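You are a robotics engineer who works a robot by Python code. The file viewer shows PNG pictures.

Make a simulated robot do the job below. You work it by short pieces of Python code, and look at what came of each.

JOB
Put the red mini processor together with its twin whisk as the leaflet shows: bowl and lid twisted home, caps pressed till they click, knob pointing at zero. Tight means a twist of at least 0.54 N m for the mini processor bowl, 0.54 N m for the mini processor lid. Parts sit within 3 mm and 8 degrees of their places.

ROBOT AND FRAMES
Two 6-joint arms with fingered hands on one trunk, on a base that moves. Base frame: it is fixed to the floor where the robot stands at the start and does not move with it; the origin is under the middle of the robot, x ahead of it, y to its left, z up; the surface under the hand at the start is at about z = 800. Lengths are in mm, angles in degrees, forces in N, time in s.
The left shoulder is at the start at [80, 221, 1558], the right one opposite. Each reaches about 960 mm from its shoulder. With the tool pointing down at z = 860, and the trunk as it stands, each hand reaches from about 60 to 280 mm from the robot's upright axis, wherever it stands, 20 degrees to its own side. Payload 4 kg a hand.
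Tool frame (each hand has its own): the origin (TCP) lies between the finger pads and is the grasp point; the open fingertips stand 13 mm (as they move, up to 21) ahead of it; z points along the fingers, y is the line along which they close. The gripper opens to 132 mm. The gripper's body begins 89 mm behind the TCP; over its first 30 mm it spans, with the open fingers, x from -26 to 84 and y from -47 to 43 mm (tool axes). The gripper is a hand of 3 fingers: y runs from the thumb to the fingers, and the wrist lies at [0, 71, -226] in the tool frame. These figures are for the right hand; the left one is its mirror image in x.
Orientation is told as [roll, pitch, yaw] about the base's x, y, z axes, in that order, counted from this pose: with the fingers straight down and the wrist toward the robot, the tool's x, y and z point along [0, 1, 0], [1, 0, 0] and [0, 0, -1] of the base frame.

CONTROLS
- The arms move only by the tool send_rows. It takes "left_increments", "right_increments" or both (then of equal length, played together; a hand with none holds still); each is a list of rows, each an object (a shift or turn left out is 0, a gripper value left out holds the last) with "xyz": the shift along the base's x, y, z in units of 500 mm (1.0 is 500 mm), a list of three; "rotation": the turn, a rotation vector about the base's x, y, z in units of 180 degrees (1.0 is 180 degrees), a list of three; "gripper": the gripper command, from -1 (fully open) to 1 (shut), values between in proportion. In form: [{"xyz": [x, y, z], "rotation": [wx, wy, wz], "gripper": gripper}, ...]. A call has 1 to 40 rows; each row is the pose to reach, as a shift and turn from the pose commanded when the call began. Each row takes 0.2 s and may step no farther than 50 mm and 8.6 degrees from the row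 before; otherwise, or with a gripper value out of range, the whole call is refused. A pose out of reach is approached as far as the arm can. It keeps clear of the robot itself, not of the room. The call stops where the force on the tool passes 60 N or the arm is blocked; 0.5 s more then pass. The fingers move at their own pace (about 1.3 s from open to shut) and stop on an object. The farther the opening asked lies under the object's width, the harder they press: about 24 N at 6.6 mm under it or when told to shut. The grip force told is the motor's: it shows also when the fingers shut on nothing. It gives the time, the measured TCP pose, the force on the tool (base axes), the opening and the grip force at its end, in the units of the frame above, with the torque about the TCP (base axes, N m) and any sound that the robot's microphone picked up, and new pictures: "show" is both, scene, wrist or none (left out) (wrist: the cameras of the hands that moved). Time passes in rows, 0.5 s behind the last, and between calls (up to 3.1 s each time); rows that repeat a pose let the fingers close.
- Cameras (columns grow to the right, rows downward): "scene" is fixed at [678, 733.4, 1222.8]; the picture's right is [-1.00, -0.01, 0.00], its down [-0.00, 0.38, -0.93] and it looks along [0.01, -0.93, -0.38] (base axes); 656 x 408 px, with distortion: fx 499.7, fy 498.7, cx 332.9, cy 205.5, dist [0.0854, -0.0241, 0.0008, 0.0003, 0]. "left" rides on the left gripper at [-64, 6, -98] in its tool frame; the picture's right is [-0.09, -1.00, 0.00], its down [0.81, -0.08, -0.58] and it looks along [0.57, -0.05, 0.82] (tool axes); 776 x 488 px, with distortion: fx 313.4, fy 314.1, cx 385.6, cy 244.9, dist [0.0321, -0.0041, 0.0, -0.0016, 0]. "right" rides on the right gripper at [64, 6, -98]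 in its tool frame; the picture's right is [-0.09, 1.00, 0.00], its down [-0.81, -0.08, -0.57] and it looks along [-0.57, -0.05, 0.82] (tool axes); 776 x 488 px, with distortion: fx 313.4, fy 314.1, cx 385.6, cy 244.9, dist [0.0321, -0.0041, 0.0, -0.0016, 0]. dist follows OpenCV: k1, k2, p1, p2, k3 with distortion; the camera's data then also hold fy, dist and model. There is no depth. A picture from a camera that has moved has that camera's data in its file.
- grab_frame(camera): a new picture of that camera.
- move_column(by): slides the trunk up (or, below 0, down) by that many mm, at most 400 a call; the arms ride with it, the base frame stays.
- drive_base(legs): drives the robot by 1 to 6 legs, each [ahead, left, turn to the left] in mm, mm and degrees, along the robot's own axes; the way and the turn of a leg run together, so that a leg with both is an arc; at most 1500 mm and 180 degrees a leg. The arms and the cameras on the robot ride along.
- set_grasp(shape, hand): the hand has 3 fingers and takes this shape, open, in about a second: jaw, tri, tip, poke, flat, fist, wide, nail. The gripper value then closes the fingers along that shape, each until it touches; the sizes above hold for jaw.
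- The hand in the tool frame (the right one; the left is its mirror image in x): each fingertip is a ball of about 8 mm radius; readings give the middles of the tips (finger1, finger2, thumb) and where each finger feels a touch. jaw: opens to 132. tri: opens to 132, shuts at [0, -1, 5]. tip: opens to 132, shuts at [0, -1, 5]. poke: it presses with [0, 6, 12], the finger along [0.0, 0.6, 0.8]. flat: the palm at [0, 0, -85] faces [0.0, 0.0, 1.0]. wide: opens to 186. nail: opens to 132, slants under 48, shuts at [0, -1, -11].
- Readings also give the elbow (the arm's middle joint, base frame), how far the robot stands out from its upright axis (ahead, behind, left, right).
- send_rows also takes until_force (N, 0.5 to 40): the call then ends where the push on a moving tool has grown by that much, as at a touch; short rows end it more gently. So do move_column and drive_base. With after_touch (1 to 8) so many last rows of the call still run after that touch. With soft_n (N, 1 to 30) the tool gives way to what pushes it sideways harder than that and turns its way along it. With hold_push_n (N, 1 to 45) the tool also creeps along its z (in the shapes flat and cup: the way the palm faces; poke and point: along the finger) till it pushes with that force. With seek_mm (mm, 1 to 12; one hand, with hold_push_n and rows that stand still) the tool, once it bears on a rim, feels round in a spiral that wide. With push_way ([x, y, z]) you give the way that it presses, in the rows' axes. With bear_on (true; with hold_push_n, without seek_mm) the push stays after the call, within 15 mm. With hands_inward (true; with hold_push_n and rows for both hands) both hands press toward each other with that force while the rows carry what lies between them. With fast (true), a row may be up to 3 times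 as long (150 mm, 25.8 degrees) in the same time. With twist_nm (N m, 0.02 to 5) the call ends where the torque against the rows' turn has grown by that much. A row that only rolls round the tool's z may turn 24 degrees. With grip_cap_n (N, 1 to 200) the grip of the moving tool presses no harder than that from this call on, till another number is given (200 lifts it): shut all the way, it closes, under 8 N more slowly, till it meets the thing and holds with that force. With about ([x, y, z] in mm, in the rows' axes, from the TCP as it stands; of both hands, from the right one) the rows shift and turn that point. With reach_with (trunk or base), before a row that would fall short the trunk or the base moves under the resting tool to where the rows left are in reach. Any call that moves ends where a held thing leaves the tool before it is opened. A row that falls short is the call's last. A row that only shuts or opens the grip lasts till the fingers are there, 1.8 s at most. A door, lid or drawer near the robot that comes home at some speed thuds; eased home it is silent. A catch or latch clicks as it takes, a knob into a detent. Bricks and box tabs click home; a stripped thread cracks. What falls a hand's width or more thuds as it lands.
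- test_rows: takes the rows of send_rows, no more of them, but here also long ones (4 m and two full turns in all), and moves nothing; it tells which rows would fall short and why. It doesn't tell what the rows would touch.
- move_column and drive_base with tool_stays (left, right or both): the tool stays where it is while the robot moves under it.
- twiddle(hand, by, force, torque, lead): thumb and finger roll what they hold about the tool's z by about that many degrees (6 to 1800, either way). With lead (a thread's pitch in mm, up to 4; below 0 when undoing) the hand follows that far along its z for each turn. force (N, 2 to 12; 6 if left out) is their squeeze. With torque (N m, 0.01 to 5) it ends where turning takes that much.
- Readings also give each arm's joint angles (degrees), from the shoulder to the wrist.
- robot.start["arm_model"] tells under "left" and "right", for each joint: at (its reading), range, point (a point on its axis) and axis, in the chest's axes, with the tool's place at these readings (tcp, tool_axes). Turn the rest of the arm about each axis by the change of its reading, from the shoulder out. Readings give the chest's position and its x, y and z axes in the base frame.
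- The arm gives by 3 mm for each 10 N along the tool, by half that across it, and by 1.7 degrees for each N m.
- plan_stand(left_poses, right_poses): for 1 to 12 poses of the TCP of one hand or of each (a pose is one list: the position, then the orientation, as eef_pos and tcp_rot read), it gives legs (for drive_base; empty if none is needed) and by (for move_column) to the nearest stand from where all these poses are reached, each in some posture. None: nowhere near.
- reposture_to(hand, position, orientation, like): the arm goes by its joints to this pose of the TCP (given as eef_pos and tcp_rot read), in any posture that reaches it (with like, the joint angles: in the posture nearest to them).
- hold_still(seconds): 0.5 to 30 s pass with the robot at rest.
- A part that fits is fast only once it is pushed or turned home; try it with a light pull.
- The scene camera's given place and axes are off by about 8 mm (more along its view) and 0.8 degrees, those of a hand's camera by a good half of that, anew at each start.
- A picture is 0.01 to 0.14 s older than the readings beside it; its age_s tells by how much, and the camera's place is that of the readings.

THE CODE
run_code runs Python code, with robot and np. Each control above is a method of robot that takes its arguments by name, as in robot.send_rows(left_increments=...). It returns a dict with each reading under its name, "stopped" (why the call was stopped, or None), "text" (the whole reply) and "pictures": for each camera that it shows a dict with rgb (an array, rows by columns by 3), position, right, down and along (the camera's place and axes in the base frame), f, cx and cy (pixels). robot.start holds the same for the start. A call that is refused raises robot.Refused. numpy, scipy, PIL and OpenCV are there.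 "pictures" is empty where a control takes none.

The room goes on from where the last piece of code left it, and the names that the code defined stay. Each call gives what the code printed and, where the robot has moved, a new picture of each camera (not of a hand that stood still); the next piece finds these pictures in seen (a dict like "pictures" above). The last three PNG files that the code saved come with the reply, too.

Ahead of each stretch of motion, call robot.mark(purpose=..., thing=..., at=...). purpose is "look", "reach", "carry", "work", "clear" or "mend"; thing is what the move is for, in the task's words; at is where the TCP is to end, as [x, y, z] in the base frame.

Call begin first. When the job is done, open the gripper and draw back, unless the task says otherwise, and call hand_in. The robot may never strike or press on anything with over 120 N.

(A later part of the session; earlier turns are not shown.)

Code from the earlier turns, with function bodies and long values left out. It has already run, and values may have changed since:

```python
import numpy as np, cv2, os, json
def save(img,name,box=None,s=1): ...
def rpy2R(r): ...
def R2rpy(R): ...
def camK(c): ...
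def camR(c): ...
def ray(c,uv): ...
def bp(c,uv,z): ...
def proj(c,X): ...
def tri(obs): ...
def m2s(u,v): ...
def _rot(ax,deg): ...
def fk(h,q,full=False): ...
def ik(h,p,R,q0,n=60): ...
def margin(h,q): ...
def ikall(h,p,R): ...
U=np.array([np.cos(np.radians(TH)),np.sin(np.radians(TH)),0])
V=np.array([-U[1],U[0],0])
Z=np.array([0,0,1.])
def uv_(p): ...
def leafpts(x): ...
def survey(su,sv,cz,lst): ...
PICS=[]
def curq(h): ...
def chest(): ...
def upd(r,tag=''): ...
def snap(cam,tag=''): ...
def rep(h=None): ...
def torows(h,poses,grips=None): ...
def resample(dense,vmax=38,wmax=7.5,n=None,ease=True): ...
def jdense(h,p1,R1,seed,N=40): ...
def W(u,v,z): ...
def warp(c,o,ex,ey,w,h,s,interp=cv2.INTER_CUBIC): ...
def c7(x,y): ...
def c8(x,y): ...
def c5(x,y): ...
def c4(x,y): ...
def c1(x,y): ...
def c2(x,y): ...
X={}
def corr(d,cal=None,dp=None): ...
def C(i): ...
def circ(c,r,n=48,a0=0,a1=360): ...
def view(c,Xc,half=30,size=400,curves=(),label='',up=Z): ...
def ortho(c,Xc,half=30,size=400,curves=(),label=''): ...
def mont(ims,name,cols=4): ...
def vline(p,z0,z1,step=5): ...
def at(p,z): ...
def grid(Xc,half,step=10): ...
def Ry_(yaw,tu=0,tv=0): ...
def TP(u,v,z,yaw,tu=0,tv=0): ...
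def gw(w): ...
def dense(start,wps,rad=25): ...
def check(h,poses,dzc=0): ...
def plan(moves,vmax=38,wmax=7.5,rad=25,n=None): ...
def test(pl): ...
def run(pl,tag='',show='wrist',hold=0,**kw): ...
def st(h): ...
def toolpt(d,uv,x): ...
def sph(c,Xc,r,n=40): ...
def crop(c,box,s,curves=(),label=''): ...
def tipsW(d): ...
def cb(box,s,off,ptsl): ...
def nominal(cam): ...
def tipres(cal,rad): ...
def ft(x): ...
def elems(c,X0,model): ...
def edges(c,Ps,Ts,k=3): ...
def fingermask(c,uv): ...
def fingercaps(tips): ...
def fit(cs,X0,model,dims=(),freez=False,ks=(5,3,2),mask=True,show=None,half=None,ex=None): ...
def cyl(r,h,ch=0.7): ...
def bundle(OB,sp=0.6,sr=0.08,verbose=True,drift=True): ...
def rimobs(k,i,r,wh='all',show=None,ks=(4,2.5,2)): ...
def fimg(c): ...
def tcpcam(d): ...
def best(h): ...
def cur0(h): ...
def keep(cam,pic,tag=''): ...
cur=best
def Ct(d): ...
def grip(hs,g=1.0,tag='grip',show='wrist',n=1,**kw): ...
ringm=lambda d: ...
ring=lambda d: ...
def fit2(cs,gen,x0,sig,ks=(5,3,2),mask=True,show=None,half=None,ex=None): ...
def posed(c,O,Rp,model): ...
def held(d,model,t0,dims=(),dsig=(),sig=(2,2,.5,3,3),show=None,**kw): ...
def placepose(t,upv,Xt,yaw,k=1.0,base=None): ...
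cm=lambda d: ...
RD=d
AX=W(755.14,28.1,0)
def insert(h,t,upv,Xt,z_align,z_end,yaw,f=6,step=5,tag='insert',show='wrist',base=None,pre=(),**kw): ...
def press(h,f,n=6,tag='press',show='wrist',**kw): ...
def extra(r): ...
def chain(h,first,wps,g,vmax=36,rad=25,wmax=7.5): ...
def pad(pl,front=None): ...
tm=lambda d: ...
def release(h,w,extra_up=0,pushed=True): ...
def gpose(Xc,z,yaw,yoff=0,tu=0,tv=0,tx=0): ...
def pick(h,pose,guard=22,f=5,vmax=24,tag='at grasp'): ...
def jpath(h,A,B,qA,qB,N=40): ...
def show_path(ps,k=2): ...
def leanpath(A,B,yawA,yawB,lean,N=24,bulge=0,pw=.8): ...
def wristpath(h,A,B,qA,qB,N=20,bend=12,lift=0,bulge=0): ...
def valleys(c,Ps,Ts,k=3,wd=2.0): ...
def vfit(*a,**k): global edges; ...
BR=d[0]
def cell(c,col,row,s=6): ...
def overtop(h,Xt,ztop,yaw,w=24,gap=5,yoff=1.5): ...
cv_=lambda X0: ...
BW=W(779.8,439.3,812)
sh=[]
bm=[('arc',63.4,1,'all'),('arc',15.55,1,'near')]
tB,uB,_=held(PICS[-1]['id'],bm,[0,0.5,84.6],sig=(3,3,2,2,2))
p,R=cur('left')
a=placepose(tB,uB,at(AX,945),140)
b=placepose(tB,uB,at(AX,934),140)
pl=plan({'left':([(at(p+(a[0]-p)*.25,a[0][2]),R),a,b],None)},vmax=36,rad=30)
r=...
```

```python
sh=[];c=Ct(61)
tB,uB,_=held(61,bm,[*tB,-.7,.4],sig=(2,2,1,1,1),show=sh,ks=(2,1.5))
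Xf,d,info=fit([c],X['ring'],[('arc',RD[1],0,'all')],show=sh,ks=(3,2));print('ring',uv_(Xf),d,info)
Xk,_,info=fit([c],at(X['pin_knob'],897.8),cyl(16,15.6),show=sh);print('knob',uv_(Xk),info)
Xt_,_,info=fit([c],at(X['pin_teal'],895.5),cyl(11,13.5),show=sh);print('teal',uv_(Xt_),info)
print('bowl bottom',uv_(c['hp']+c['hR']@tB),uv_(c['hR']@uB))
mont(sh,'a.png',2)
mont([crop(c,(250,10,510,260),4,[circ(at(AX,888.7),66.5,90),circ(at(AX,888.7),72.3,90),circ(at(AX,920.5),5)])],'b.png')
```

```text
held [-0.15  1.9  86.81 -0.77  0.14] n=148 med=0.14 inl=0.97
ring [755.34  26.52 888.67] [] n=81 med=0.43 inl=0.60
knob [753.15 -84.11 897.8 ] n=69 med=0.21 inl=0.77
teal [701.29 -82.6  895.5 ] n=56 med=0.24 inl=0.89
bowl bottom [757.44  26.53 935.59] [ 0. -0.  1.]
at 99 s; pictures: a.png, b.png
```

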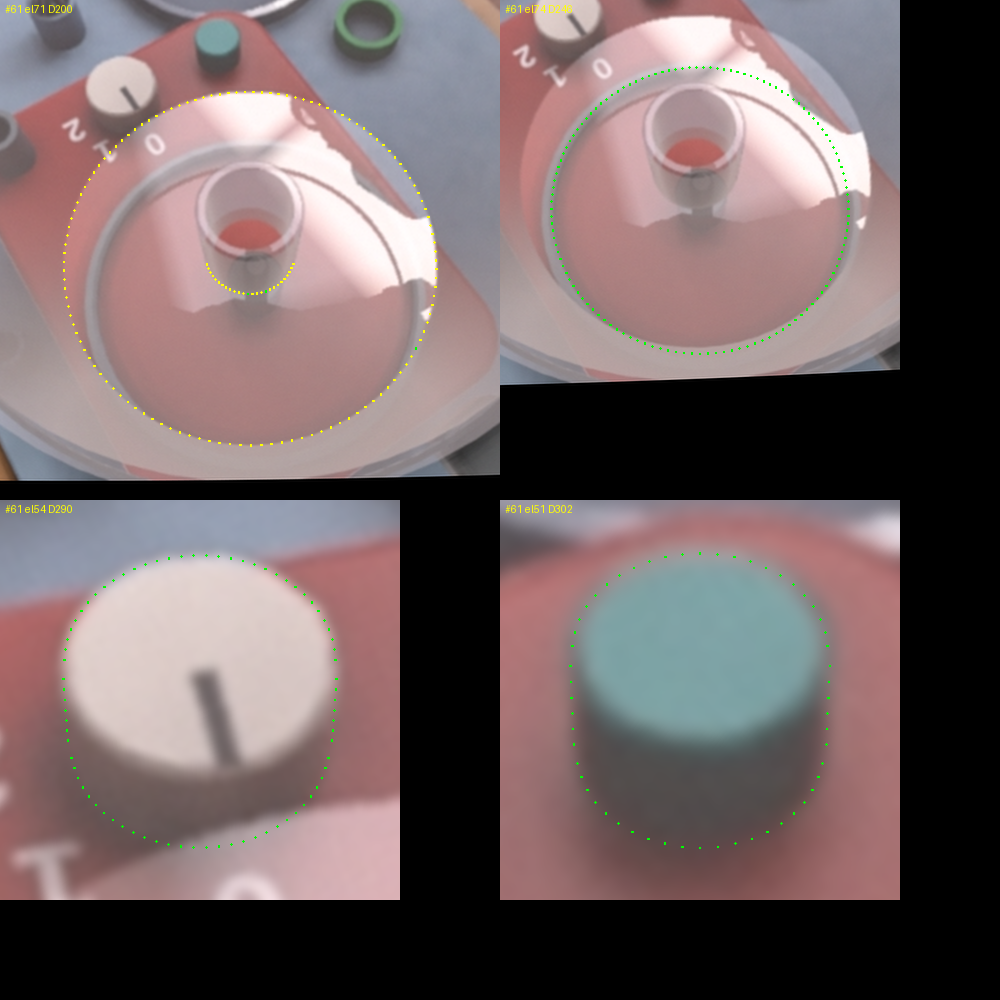

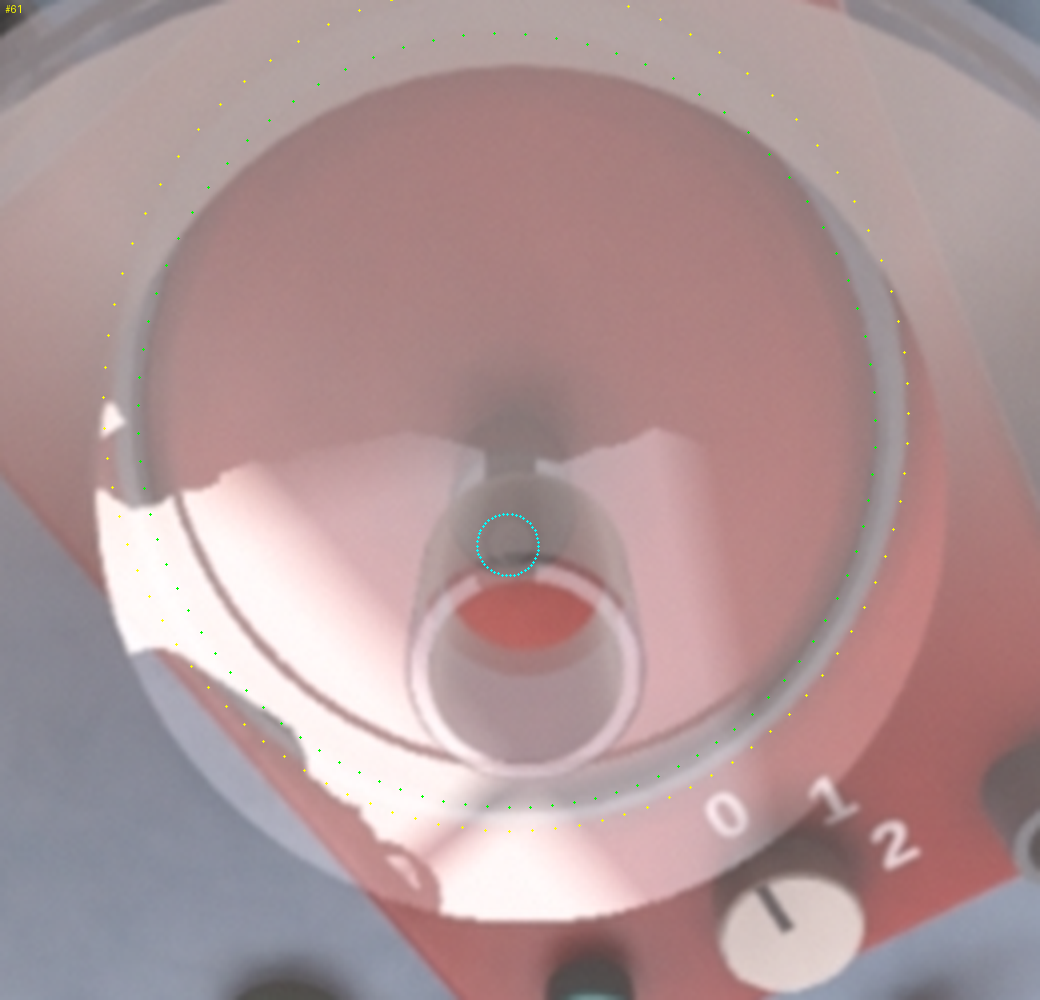

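```python
r=insert('left',tB,uB,AX,925,878,140,f=5,step=5,show='both')
a=snap('right','bowl seated')
```

```text
pic 62 scene insert
  pic 63 left insert
  left uvz [754.5  27.7 992.8] rpy [ -0.4   0.8 139.6] F [ 1.7  0.4 -2.1] T [-0.06 -0.08  0.03] w 145.4 g 24.6 q [-25.  21.  90.  10. -71. 165.] cz 1471.3 t 101.6 stop: stopped in row 9 (left hand): the force on the tool changed by as much as was asked; the commanded pose now lies on the row's line, as far along as the tool got
  part at [754.38  28.66 905.94]
  pic 64 right bowl seated
at 102 s; pictures: scene, left
```

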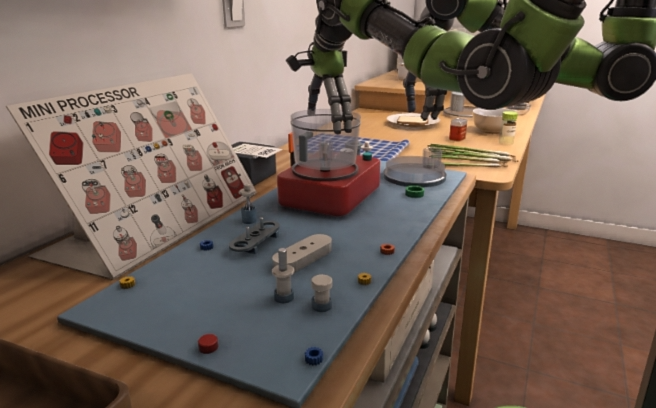

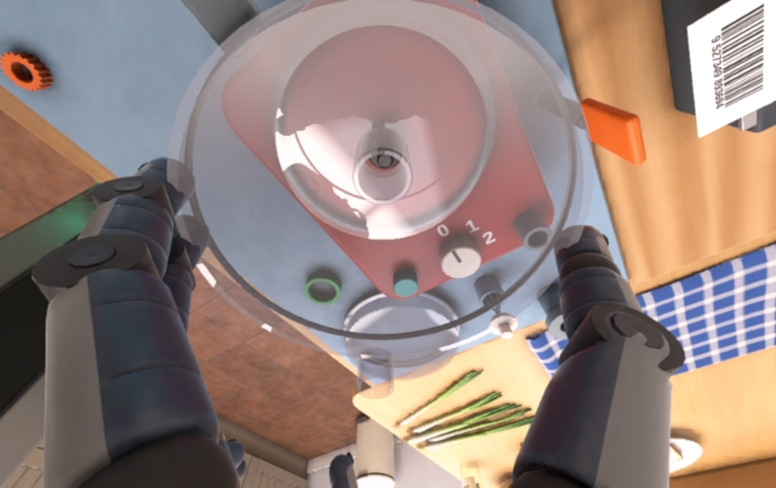

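```python
c=Ct(63);sh=[]
tB,uB,_=held(63,bm,[*tB,-.7,.2],sig=(2,2,1,1,1),ks=(2,1.5))
bb=c['hp']+c['hR']@tB;print(uv_(bb))
Xs,d,info=fit([c],at(AX,920.3),lambda d:[('arc',d[0],0,'all')],[4.8],ks=(3,2),show=sh,half=22);print('stub',uv_(Xs),d,info)
mont([crop(c,(345,115,420,210),10,[circ(at(AX,920.3),5),circ(at(AX,906.3),11),circ(bb,12.75),circ(bb+Z*40,12.75)]),crop(c,(345,115,420,210),10)],'a.png')
cR_=Ct(64)
Xf,d,info=fit([cR_],X['ring'],[('arc',RD[1],0,(-60,60)),('arc',RD[0],-6.5,(-60,60))],show=sh,ks=(3,2));print('ring from right',uv_(Xf),info)
Xq,d,info=vfit([cR_,C(62)],bb+Z*82.5,[('arc',BR,0,'all')],ks=(4,2),show=sh);print('bowl ring from right',uv_(Xq),info)
mont(sh,'b.png')
```

```text
held [-0.68  1.27 87.07 -0.62  0.01] n=146 med=0.17 inl=0.97
[755.21  28.65 905.69]
stub [755.75  28.56 920.3 ] [4.42] n=24 med=0.50 inl=0.58
ring from right [755.79  26.89 888.67] n=82 med=0.70 inl=0.50
bowl ring from right [751.42  27.46 988.19] n=203 med=0.49 inl=0.71
at 102 s; pictures: a.png, b.png
```

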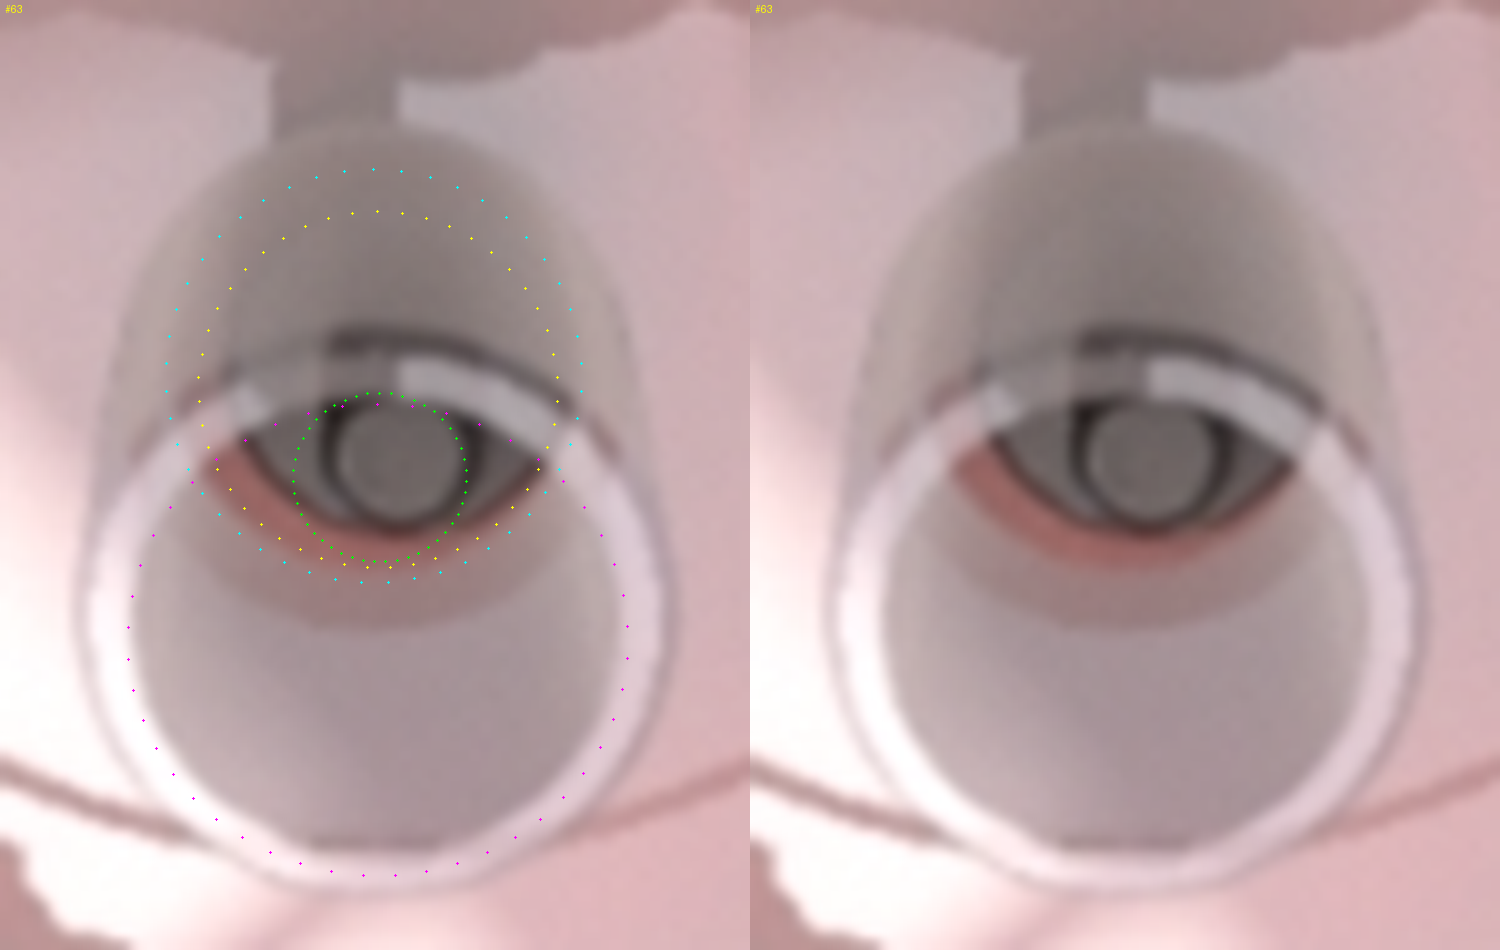

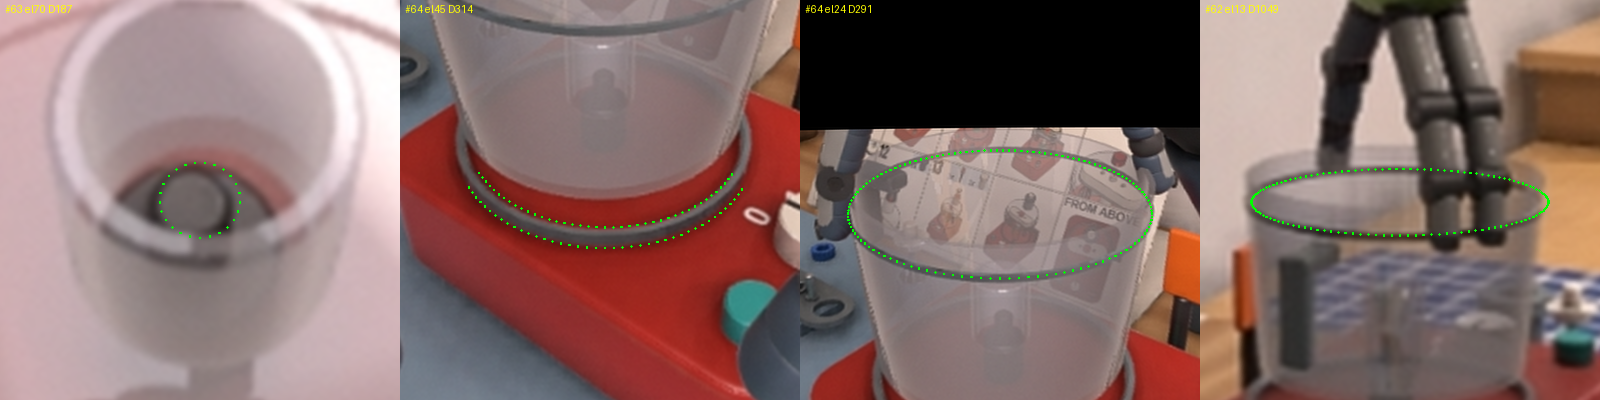

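```python
def shift_down(h,du,dv,down,f=5,step=4.5,lift=1.0,tag='down',show='wrist',**kw):
    s=W(du,dv,0);rows=[s*.5+Z*lift,s+Z*lift];n=int(np.ceil((down+lift)/step))
    rows+=[s+Z*(lift-(down+lift)*(i+1)/n) for i in range(n)]
    r=upd(robot.send_rows(**{h+'_increments':[{'xyz':[float(a) for a in x/500]} for x in rows]},until_force=f,show=show,**kw),tag);extra(r);st(h);return r
r=shift_down('left',1.8,0.2,28,show='both');p,R=cur('left');print(uv_(p+R@tB))
a=snap('right','bowl seated')
mont([crop(Ct(PICS[-2]),(345,115,420,210),6),view(Ct(a),at(AX,900),100,570),view(C(PICS[-3]['id']),at(AX,900),100,570)],'a.png')
```

```text
pic 65 scene down
  pic 66 left down
  left uvz [754.9  26.3 971.1] rpy [ -0.3   0.6 139.6] F [ 0.7 -2.2 -1.8] T [ 0.06 -0.02  0.  ] w 145.8 g 24.3 q [-25.  21.  86.  10. -68. 164.] cz 1469.2 t 104.1 stop: stopped in row 9 (left hand): the force on the tool changed by as much as was asked; the commanded pose now lies on the row's line, as far along as the tool got
[755.39  27.44 884.06]
  pic 67 right bowl seated
at 104 s; pictures: scene, left, a.png
```

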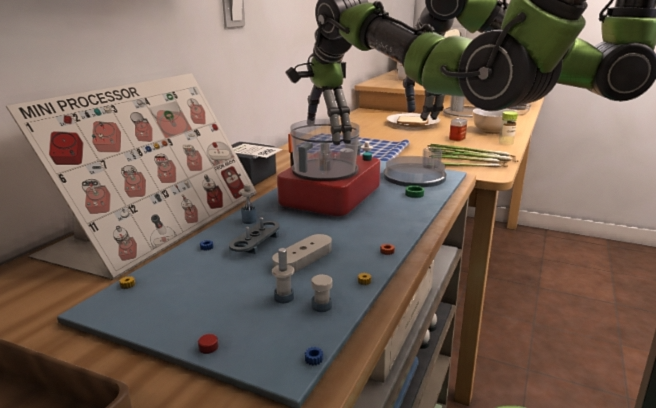

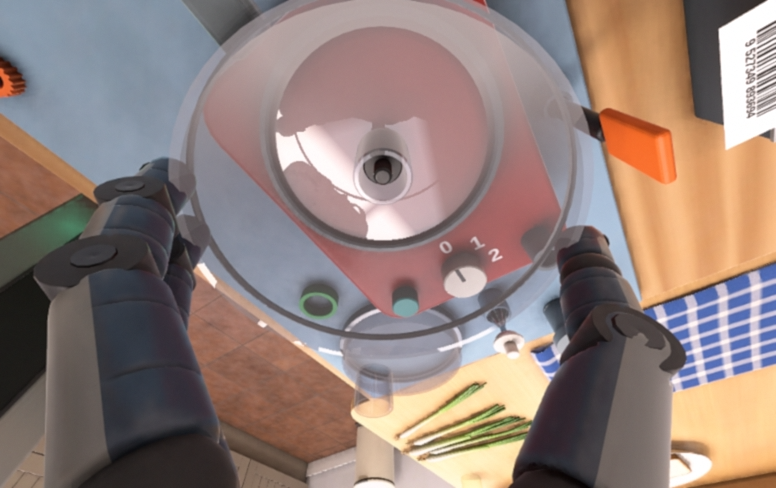

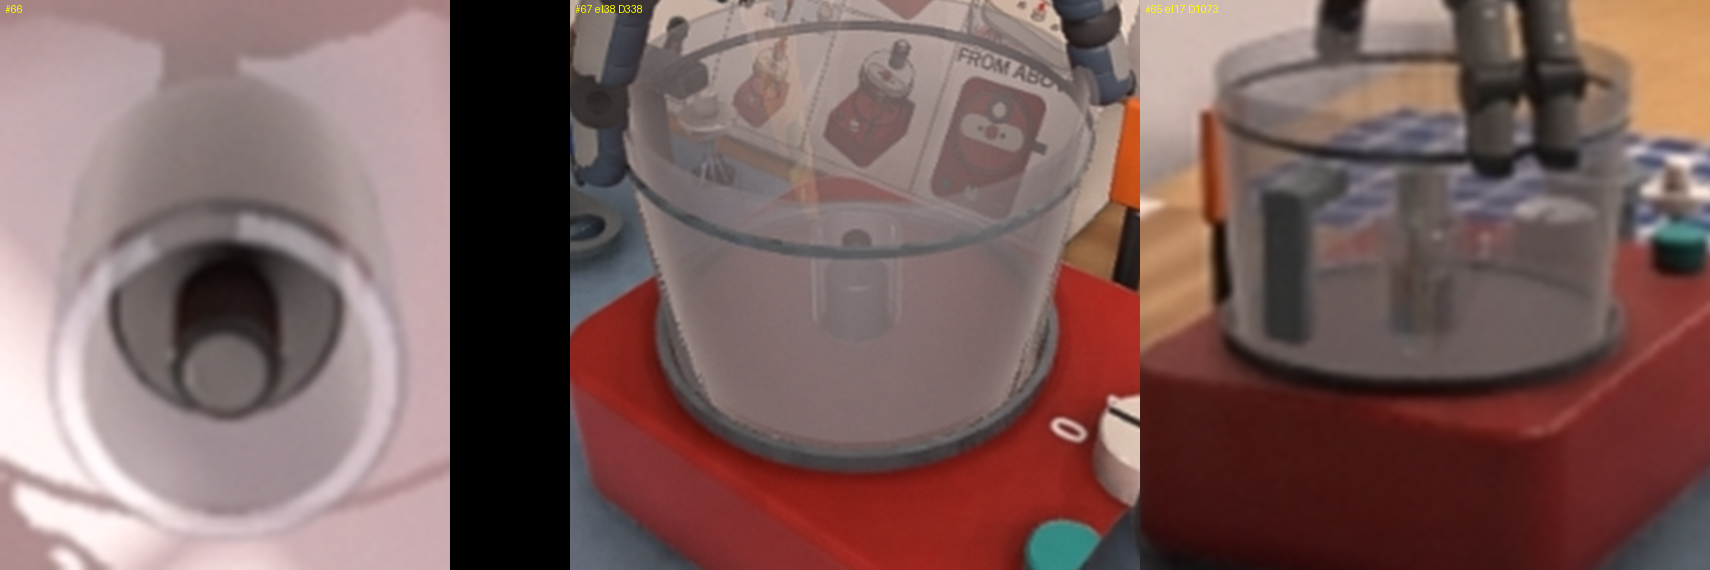

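```python
def twist(h,deg,rate,nm,t,push=None,tag='twist',show='both',**kw):
    p,R=cur(h);ab=R@np.array([t[0],t[1],t[2]]);n=int(np.ceil(abs(deg)/rate))
    rows=[{'rotation':[0,0,float(deg*(i+1)/n/180)]} for i in range(n)]
    if push: kw['hold_push_n']=push
    r=upd(robot.send_rows(**{h+'_increments':rows},twist_nm=nm,about=[float(a) for a in ab],show=show,**kw),tag);extra(r);st(h);print('   tips',r[h+'_fingertips'],r.get(h+'_touch'));return r
robot.mark(purpose='work',thing='mini processor bowl',at=list(at(AX,969)))
r=twist('left',-90,2.5,0.35,tB,push=6);p,R=cur('left');print(uv_(p+R@tB))
```

```text
pic 68 scene twist
  pic 69 left twist
  left uvz [755.4  27.2 969.9] rpy [ -0.7   0.7 106.7] F [-1.2 -1.5  0.4] T [ 0.   -0.03 -0.21] w 142.1 g 23.9 q [-21.  24.  81.  31. -79. 129.] cz 1469.5 t 108.2 stop: stopped in row 14 (left hand): the torque grew by the amount asked; the commanded pose is now the measured one
   tips [[-12.3, 77.6, 2.7], [12.6, 77.4, 2.4], [0.4, -79.6, 1.3]] [[-11.1, 71.0, -8.7], [9.8, 71.4, -8.9], [-0.3, -71.3, -7.0]]
[757.05  27.87 882.82]
at 108 s; pictures: scene, left
```

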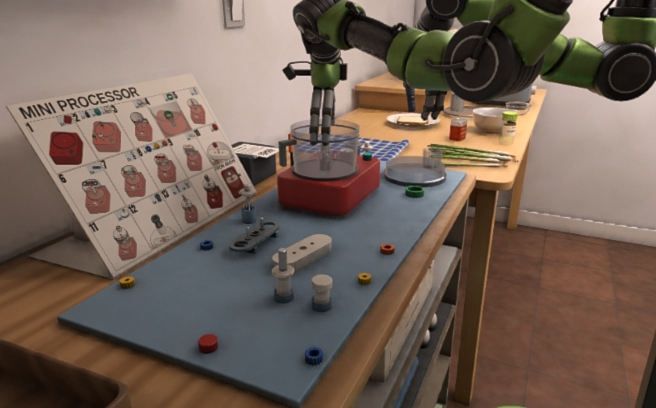

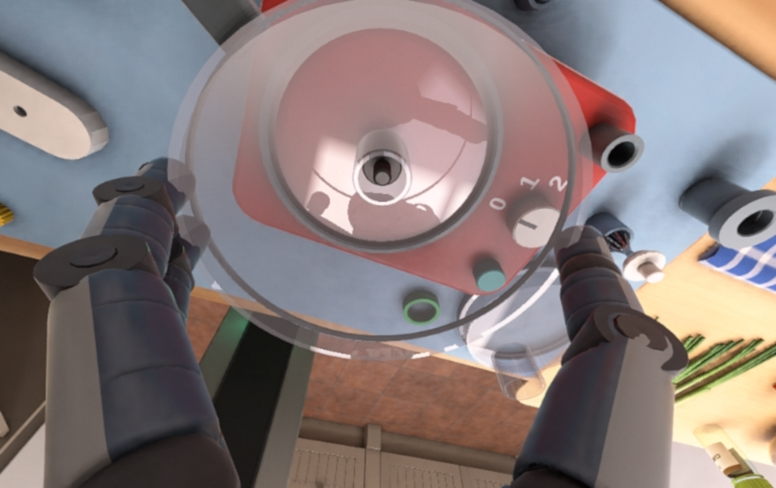

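```python
r=twist('left',-30,1.2,0.9,tB,push=6);p,R=cur('left');print(uv_(p+R@tB))
mont([view(C(i),at(AX,880),140,600) for i in (65,PICS[-2]['id'])],'a.png')
```

```text
pic 70 scene twist
  pic 71 left twist
  left uvz [754.   26.3 969.7] rpy [-0.6  0.7 94.5] F [-3.2 -2.3  1.3] T [-0.02 -0.07  0.23] w 142.2 g 23.6 q [-20.  26.  78.  36. -85. 117.] cz 1469.5 t 111.5 stop: stopped in row 14 (left hand): the torque grew by the amount asked; the commanded pose is now the measured one
   tips [[-11.7, 78.3, 2.5], [11.9, 77.2, 1.3], [0.0, -79.0, 0.7]] [[-11.2, 70.5, -7.7], [9.9, 70.9, -9.2], [-0.1, -70.6, -6.9]]
[755.58  26.53 882.58]
at 111 s; pictures: scene, left, a.png
```

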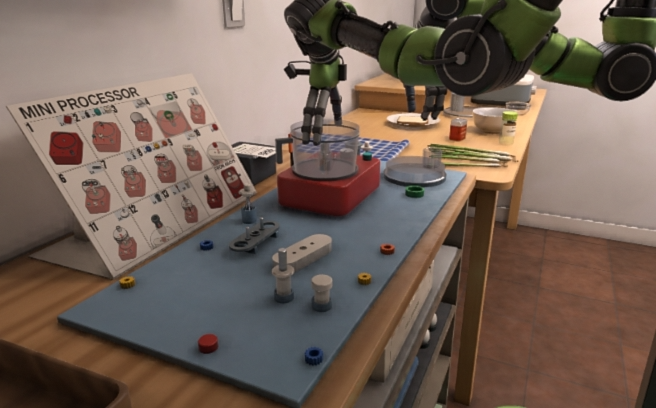

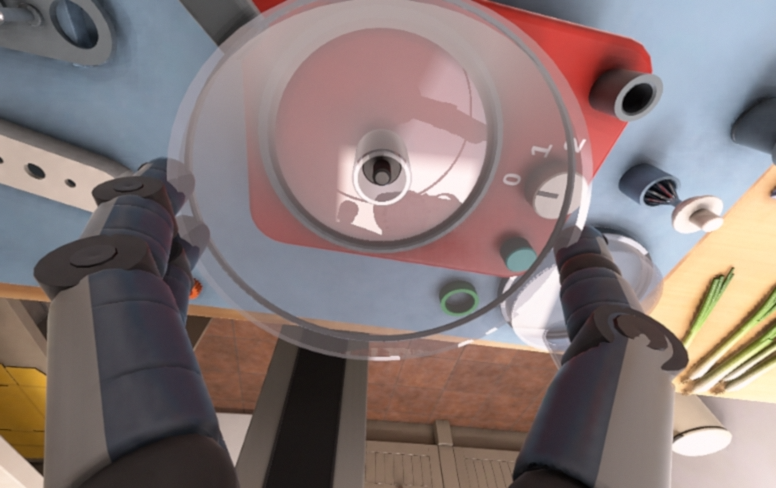

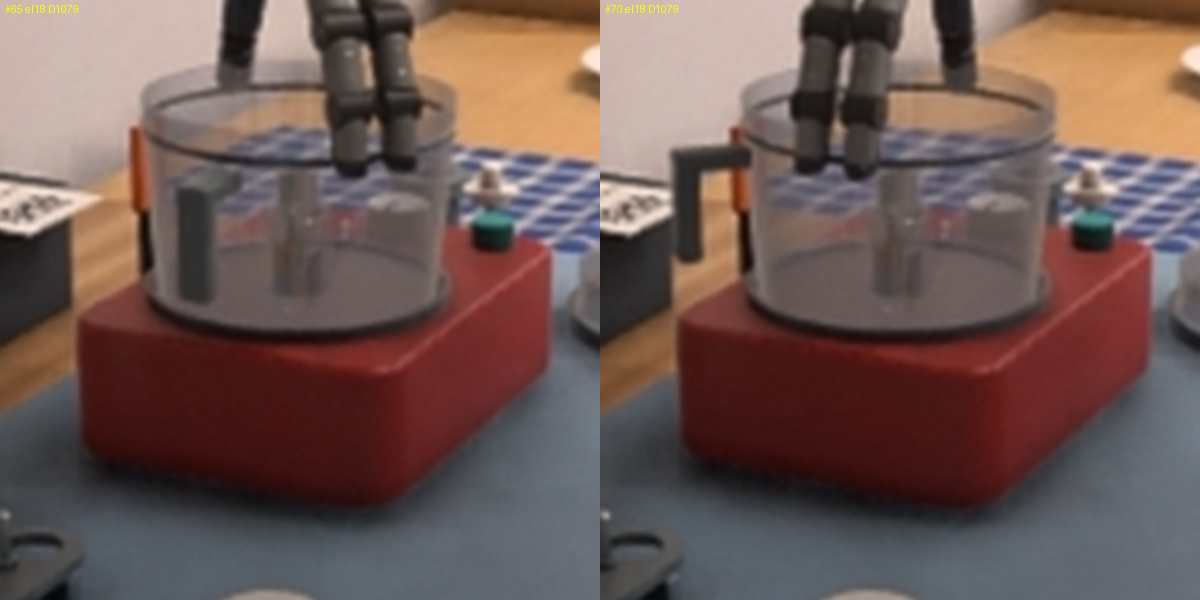

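```python
robot.mark(purpose='mend',thing='mini processor bowl',at=list(at(AX,977)))
p,R=cur('left');ab=R@tB
angs=[1.5,4,8,13,19,25,31,37,42,45.5,47.3]
rows=[{'rotation':[0,0,a/180],'xyz':[0,0,(a/47.3*2.2)/500]} for a in angs]
r=upd(robot.send_rows(left_increments=rows,about=[float(a) for a in ab],twist_nm=1.6),'undo');extra(r);st('left')
if r['stopped'] is None:
    r=upd(robot.send_rows(left_increments=[{'xyz':[0,0,z/500]} for z in (3,6,8)],until_force=6,show='both'),'lift');extra(r);st('left');p,R=cur('left');print(uv_(p+R@tB))
    mont([view(C(i),at(AX,880),140,600) for i in (65,PICS[-2]['id'])]+[crop(Ct(PICS[-1]),(345,115,420,210),6)],'a.png')
```

```text
left uvz [756.2  28.  971.2] rpy [ -0.5   0.7 141.2] F [ 0.3  0.1 -2.7] T [-0.02 -0.02  0.02] w 135.8 g 23.9 q [-25.  21.  87.   9. -67. 166.] cz 1470.1 t 114.2 stop: None
  pic 72 scene lift
  pic 73 left lift
  left uvz [756.   26.9 979.6] rpy [ -0.7   0.8 141.1] F [ 0.7 -0.3 -1.8] T [-0.01 -0.06 -0.02] w 135.7 g 24.1 q [-26.  21.  88.   9. -68. 166.] cz 1470.1 t 115.3 stop: None
[757.01  28.22 892.53]
at 115 s; pictures: scene, left, a.png
```

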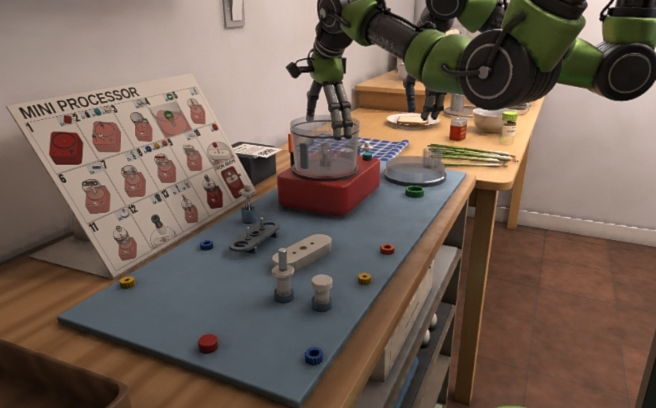

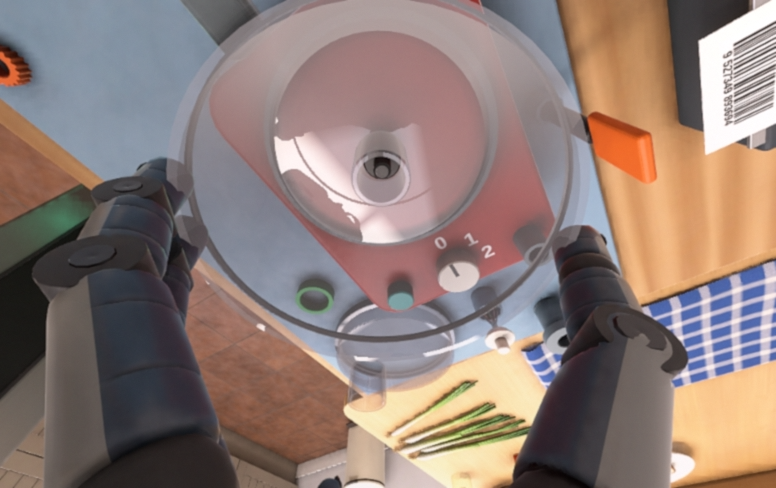

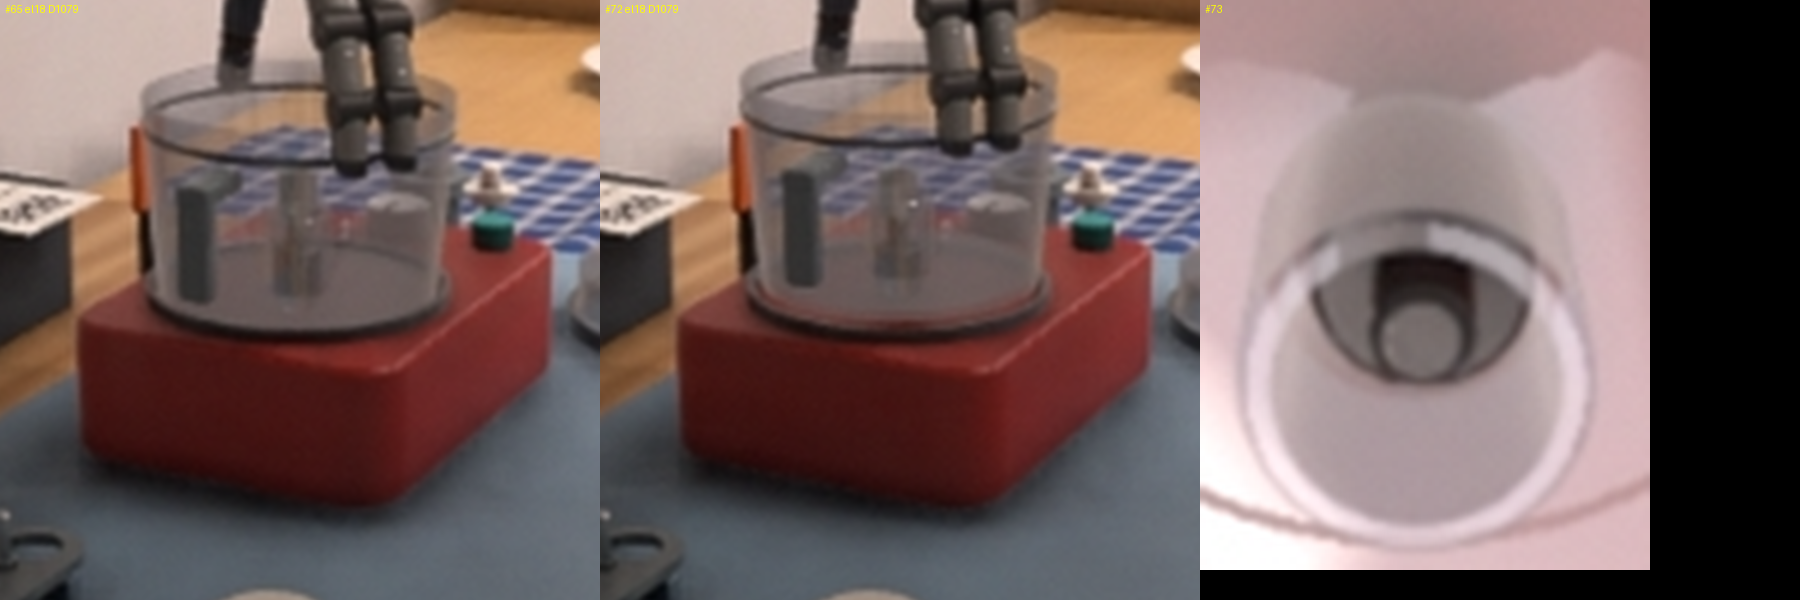

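```python
def radial(X0,ang,r0,r1,off=0):
    e=np.cos(np.radians(ang))*U+np.sin(np.radians(ang))*V;n=np.cross(Z,e);return np.array([X0+e*r+n*off for r in np.linspace(r0,r1,15)])
ims=[]
for i in (58,73):
    c=Ct(i);t,u_,_=held(i,bm,[*tB,-.7,.2],sig=(2,2,3,1,1),ks=(4,2,1.5));X0=c['hp']+c['hR']@(t+u_*78.5)
    ims.append(ortho(c,X0+V*85,40,600,[radial(X0,90,60,106,7),radial(X0,90,60,106,-7)]))
mont(ims,'a.png')
```

```text
held [ 0.1   0.45 85.21 -0.4   0.52] n=143 med=0.11 inl=1.00
held [ 1.67  2.1  87.37 -1.03  1.28] n=146 med=0.17 inl=0.95
at 115 s; pictures: a.png
```

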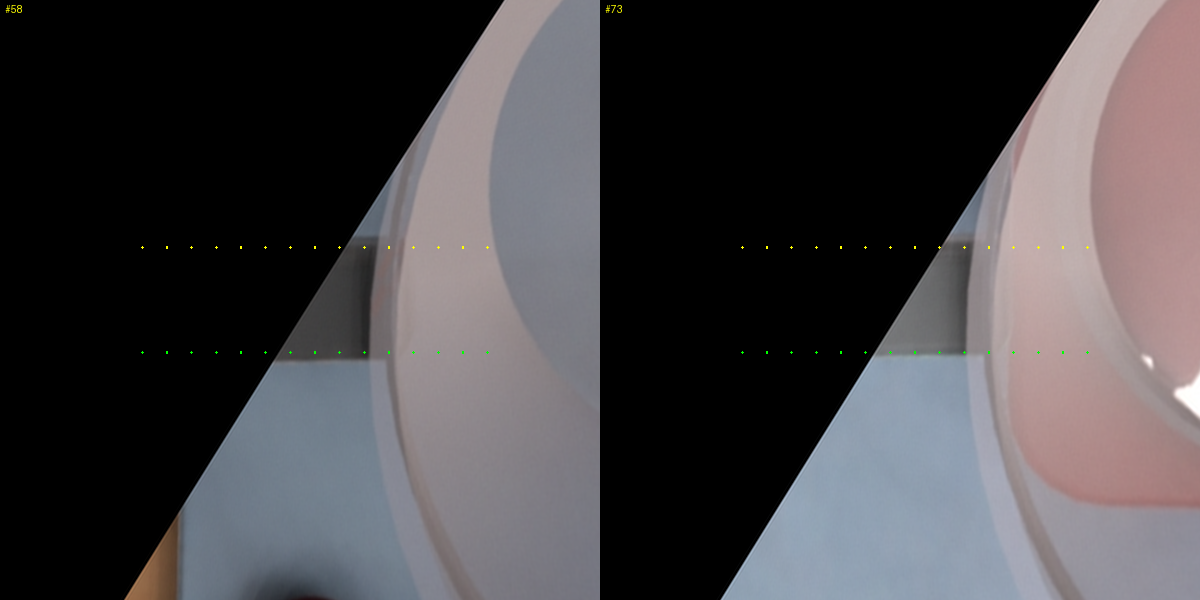

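```python
tB,uB=t,u_;p,R=cur('left');b0=p+R@tB;print(uv_(b0))
tgt=W(755.8,27.6,0)
ps=[]
for f_ in [.05,.17,.33,.5,.67,.83,.95,1]:
    a=placepose(tB,uB,at(b0+(tgt-b0)*f_*.5,b0[2]),141.1-43.8*f_,k=1);ps.append(a)
r=run({'left':(ps,[None]*len(ps))},'turned',show='wrist')
c=Ct(PICS[-1]);tB,uB,_=held(c['id'],bm,[*tB,-1,1.2],sig=(2,2,1,1,1),ks=(3,1.5));bb=c['hp']+c['hR']@tB;print(uv_(bb))
mont([crop(c,(345,115,420,210),10,[circ(at(bb,920.3),4.3),circ(at(bb,906.3),11),circ(bb+Z*40,12.75)])],'a.png')
```

```text
[754.9   26.92 892.19]
  pic 74 left turned
  left uvz [754.5  26.1 979.2] rpy [-1.3  1.  97.5] F [ 0.2  0.2 -1.9] T [-0.01  0.05  0.03] w 135.7 g 24.4 q [-21.  25.  81.  35. -84. 121.] cz 1470.1 t 117.5 stop: None
held [ 1.45  2.14 87.7  -1.07  1.16] n=144 med=0.19 inl=0.99
[755.01  26.84 891.48]
at 117 s; pictures: scene, left, a.png
```

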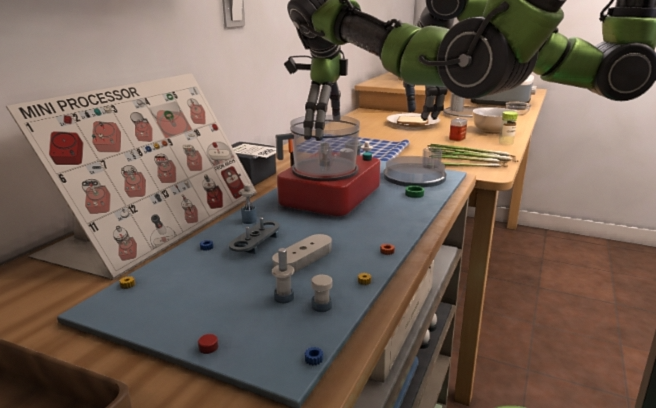

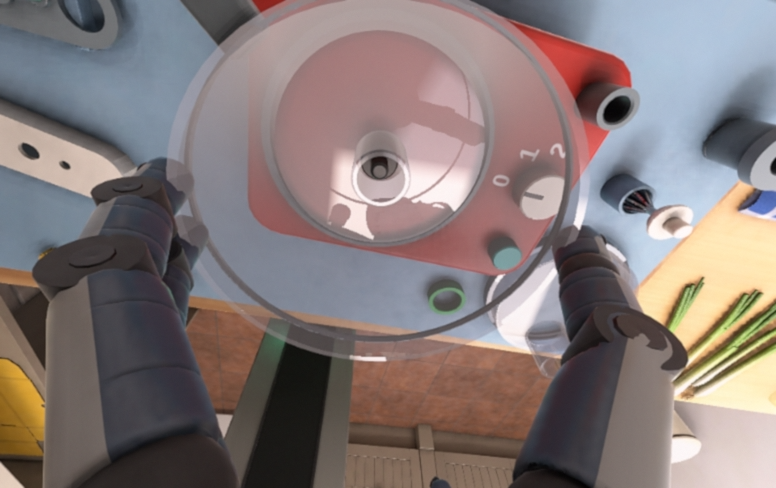

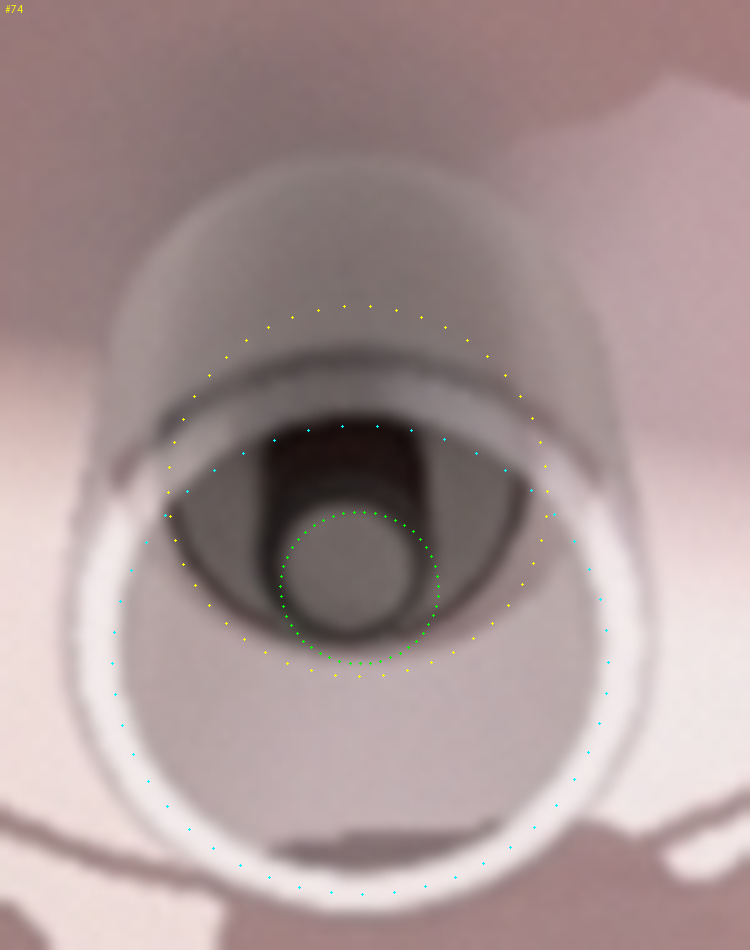

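```python
r=shift_down('left',0.25,0.8,14,lift=0,step=3.5,show='wrist');p,R=cur('left');zb=(p+R@tB)[2];print(uv_(p+R@tB))
if zb<885.5:
    robot.mark(purpose='work',thing='mini processor bowl',at=list(at(AX,969)))
    p,R=cur('left');ab=R@tB
    angs=list(np.cumsum([2,4,4,4,4,4,4,3,2.5,2,2]+[1.2]*18))
    r=upd(robot.send_rows(left_increments=[{'rotation':[0,0,-a/180]} for a in angs],twist_nm=0.8,about=[float(a) for a in ab],hold_push_n=6,show='both'),'twist');extra(r);st('left');p,R=cur('left');print(uv_(p+R@tB))
```

```text
pic 75 left down
  left uvz [755.1  26.5 971. ] rpy [-1.3  0.9 97.5] F [-2.7 -1.6 -0.5] T [0.05 0.04 0.02] w 135.8 g 24.2 q [-21.  25.  79.  35. -83. 120.] cz 1470.5 t 119.5 stop: stopped in row 6 (left hand): the force on the tool changed by as much as was asked; the commanded pose now lies on the row's line, as far along as the tool got
[755.5   27.3  883.27]
  pic 76 scene twist
  pic 77 left twist
  left uvz [754.5  27.4 969.5] rpy [-1.5  0.9 52.3] F [-3.3 -0.6  0.3] T [-0.   -0.02  0.17] w 136.0 g 23.9 q [ -20.   35.   63.   41. -107.   80.] cz 1470.5 t 125.2 stop: stopped in row 23 (left hand): the torque grew by the amount asked; the commanded pose is now the measured one
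[755.71  27.51 881.72]
at 125 s; pictures: scene, left
```

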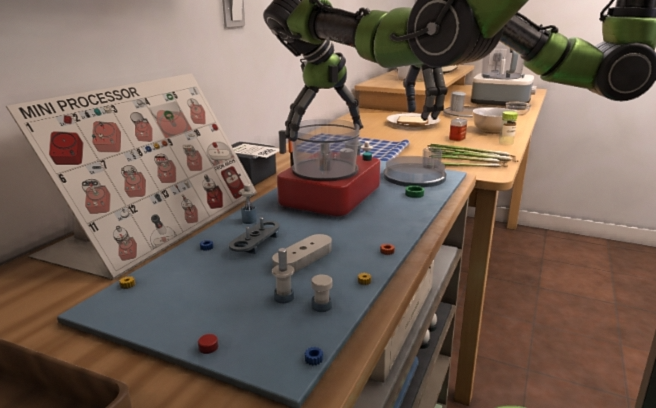

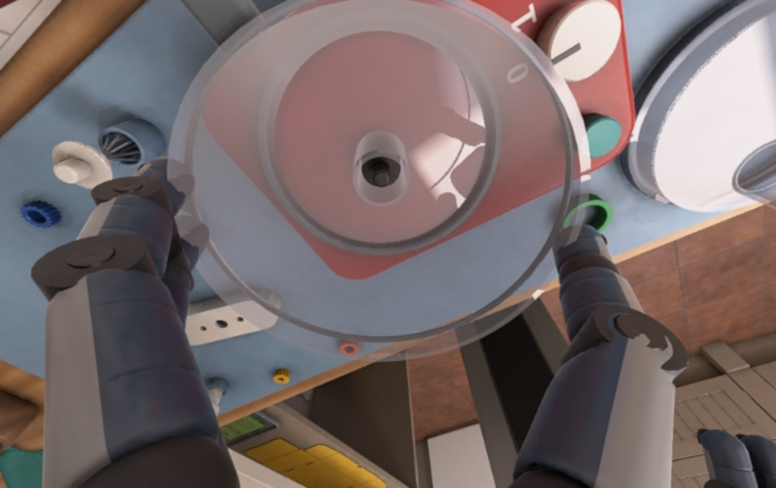

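```python
p,R=cur('left');ab=R@tB
rows=[{'rotation':[0,0,-a/180]} for a in (0.7,1.4,2.0,2.0,2.0)]
r=upd(robot.send_rows(left_increments=rows,twist_nm=0.85,about=[float(a) for a in ab],show='scene'),'check');extra(r);st('left')
mont([view(C(i),at(AX,880),140,600) for i in (65,PICS[-1]['id'])],'a.png')
```

```text
pic 78 scene check
  left uvz [754.7  28.2 969.8] rpy [-1.3  0.9 52.2] F [-1.7  1.1  0. ] T [ 0.03 -0.05  0.13] w 136.0 g 23.7 q [ -20.   35.   63.   41. -107.   81.] cz 1470.0 t 126.5 stop: stopped in row 4 (left hand): the torque grew by the amount asked; the commanded pose is now the measured one
at 127 s; pictures: scene, a.png
```

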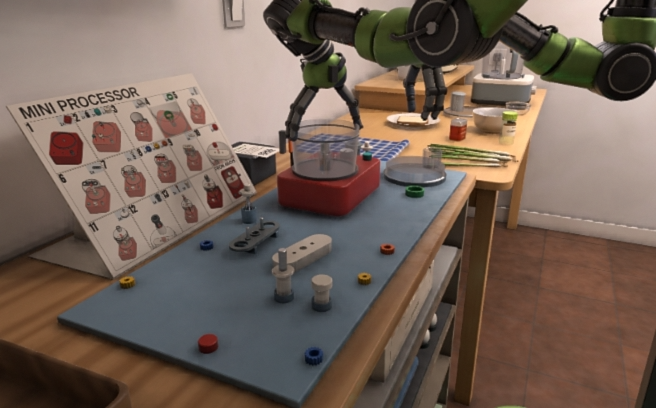

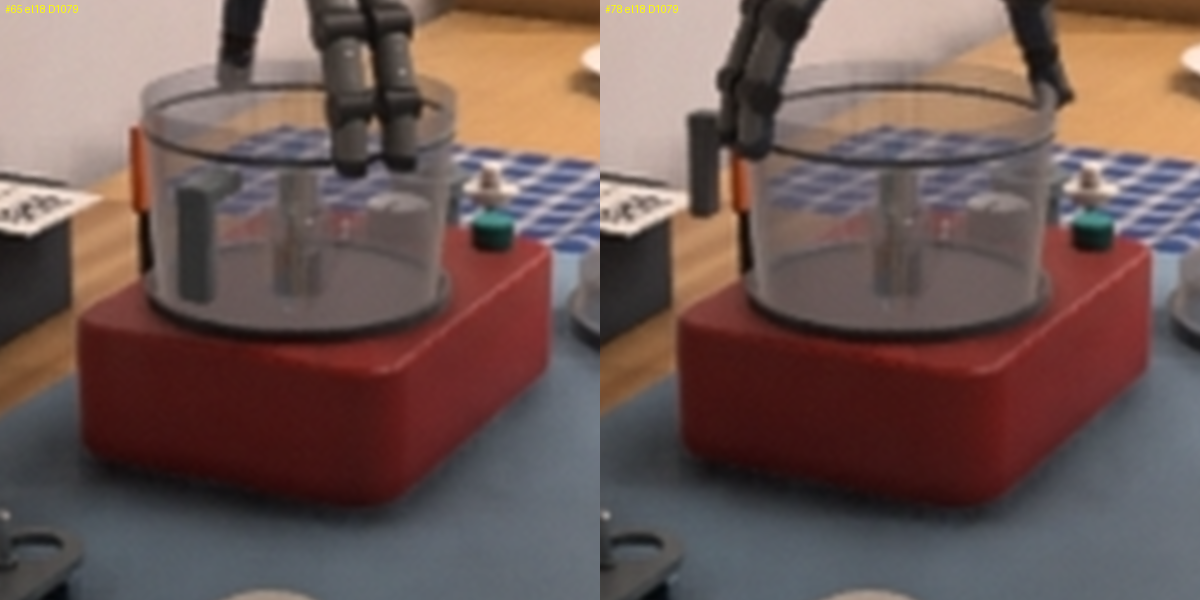

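```python
sh=[]
gm=lambda d:[('arc',d[0]-.2,0,'far'),('arc',d[1],0,'near'),('arc',d[0]-.2,-d[2],'near')]
Xg,dg,info=fit([Ct(i) for i in (55,64,26,27,10,25,1)],at(X['green'],824),gm,[20.5,16.5,12],freez=True,show=sh);print(uv_(Xg),dg,info)
mont(sh,'a.png')
S=X['spindle'];print(uv_(S))
mont([view(cc,at(S,850),50,450,[vline(S,812,892,10)]) for cc in (C(3),Ct(17),Ct(21),Ct(14),C(2),Ct(58))],'b.png',3)
```

```text
[586.41 -89.53 821.78] [21.87 16.24  7.74] n=671 med=0.54 inl=0.60
[645.25 404.6  891.39]
at 127 s; pictures: a.png, b.png
```

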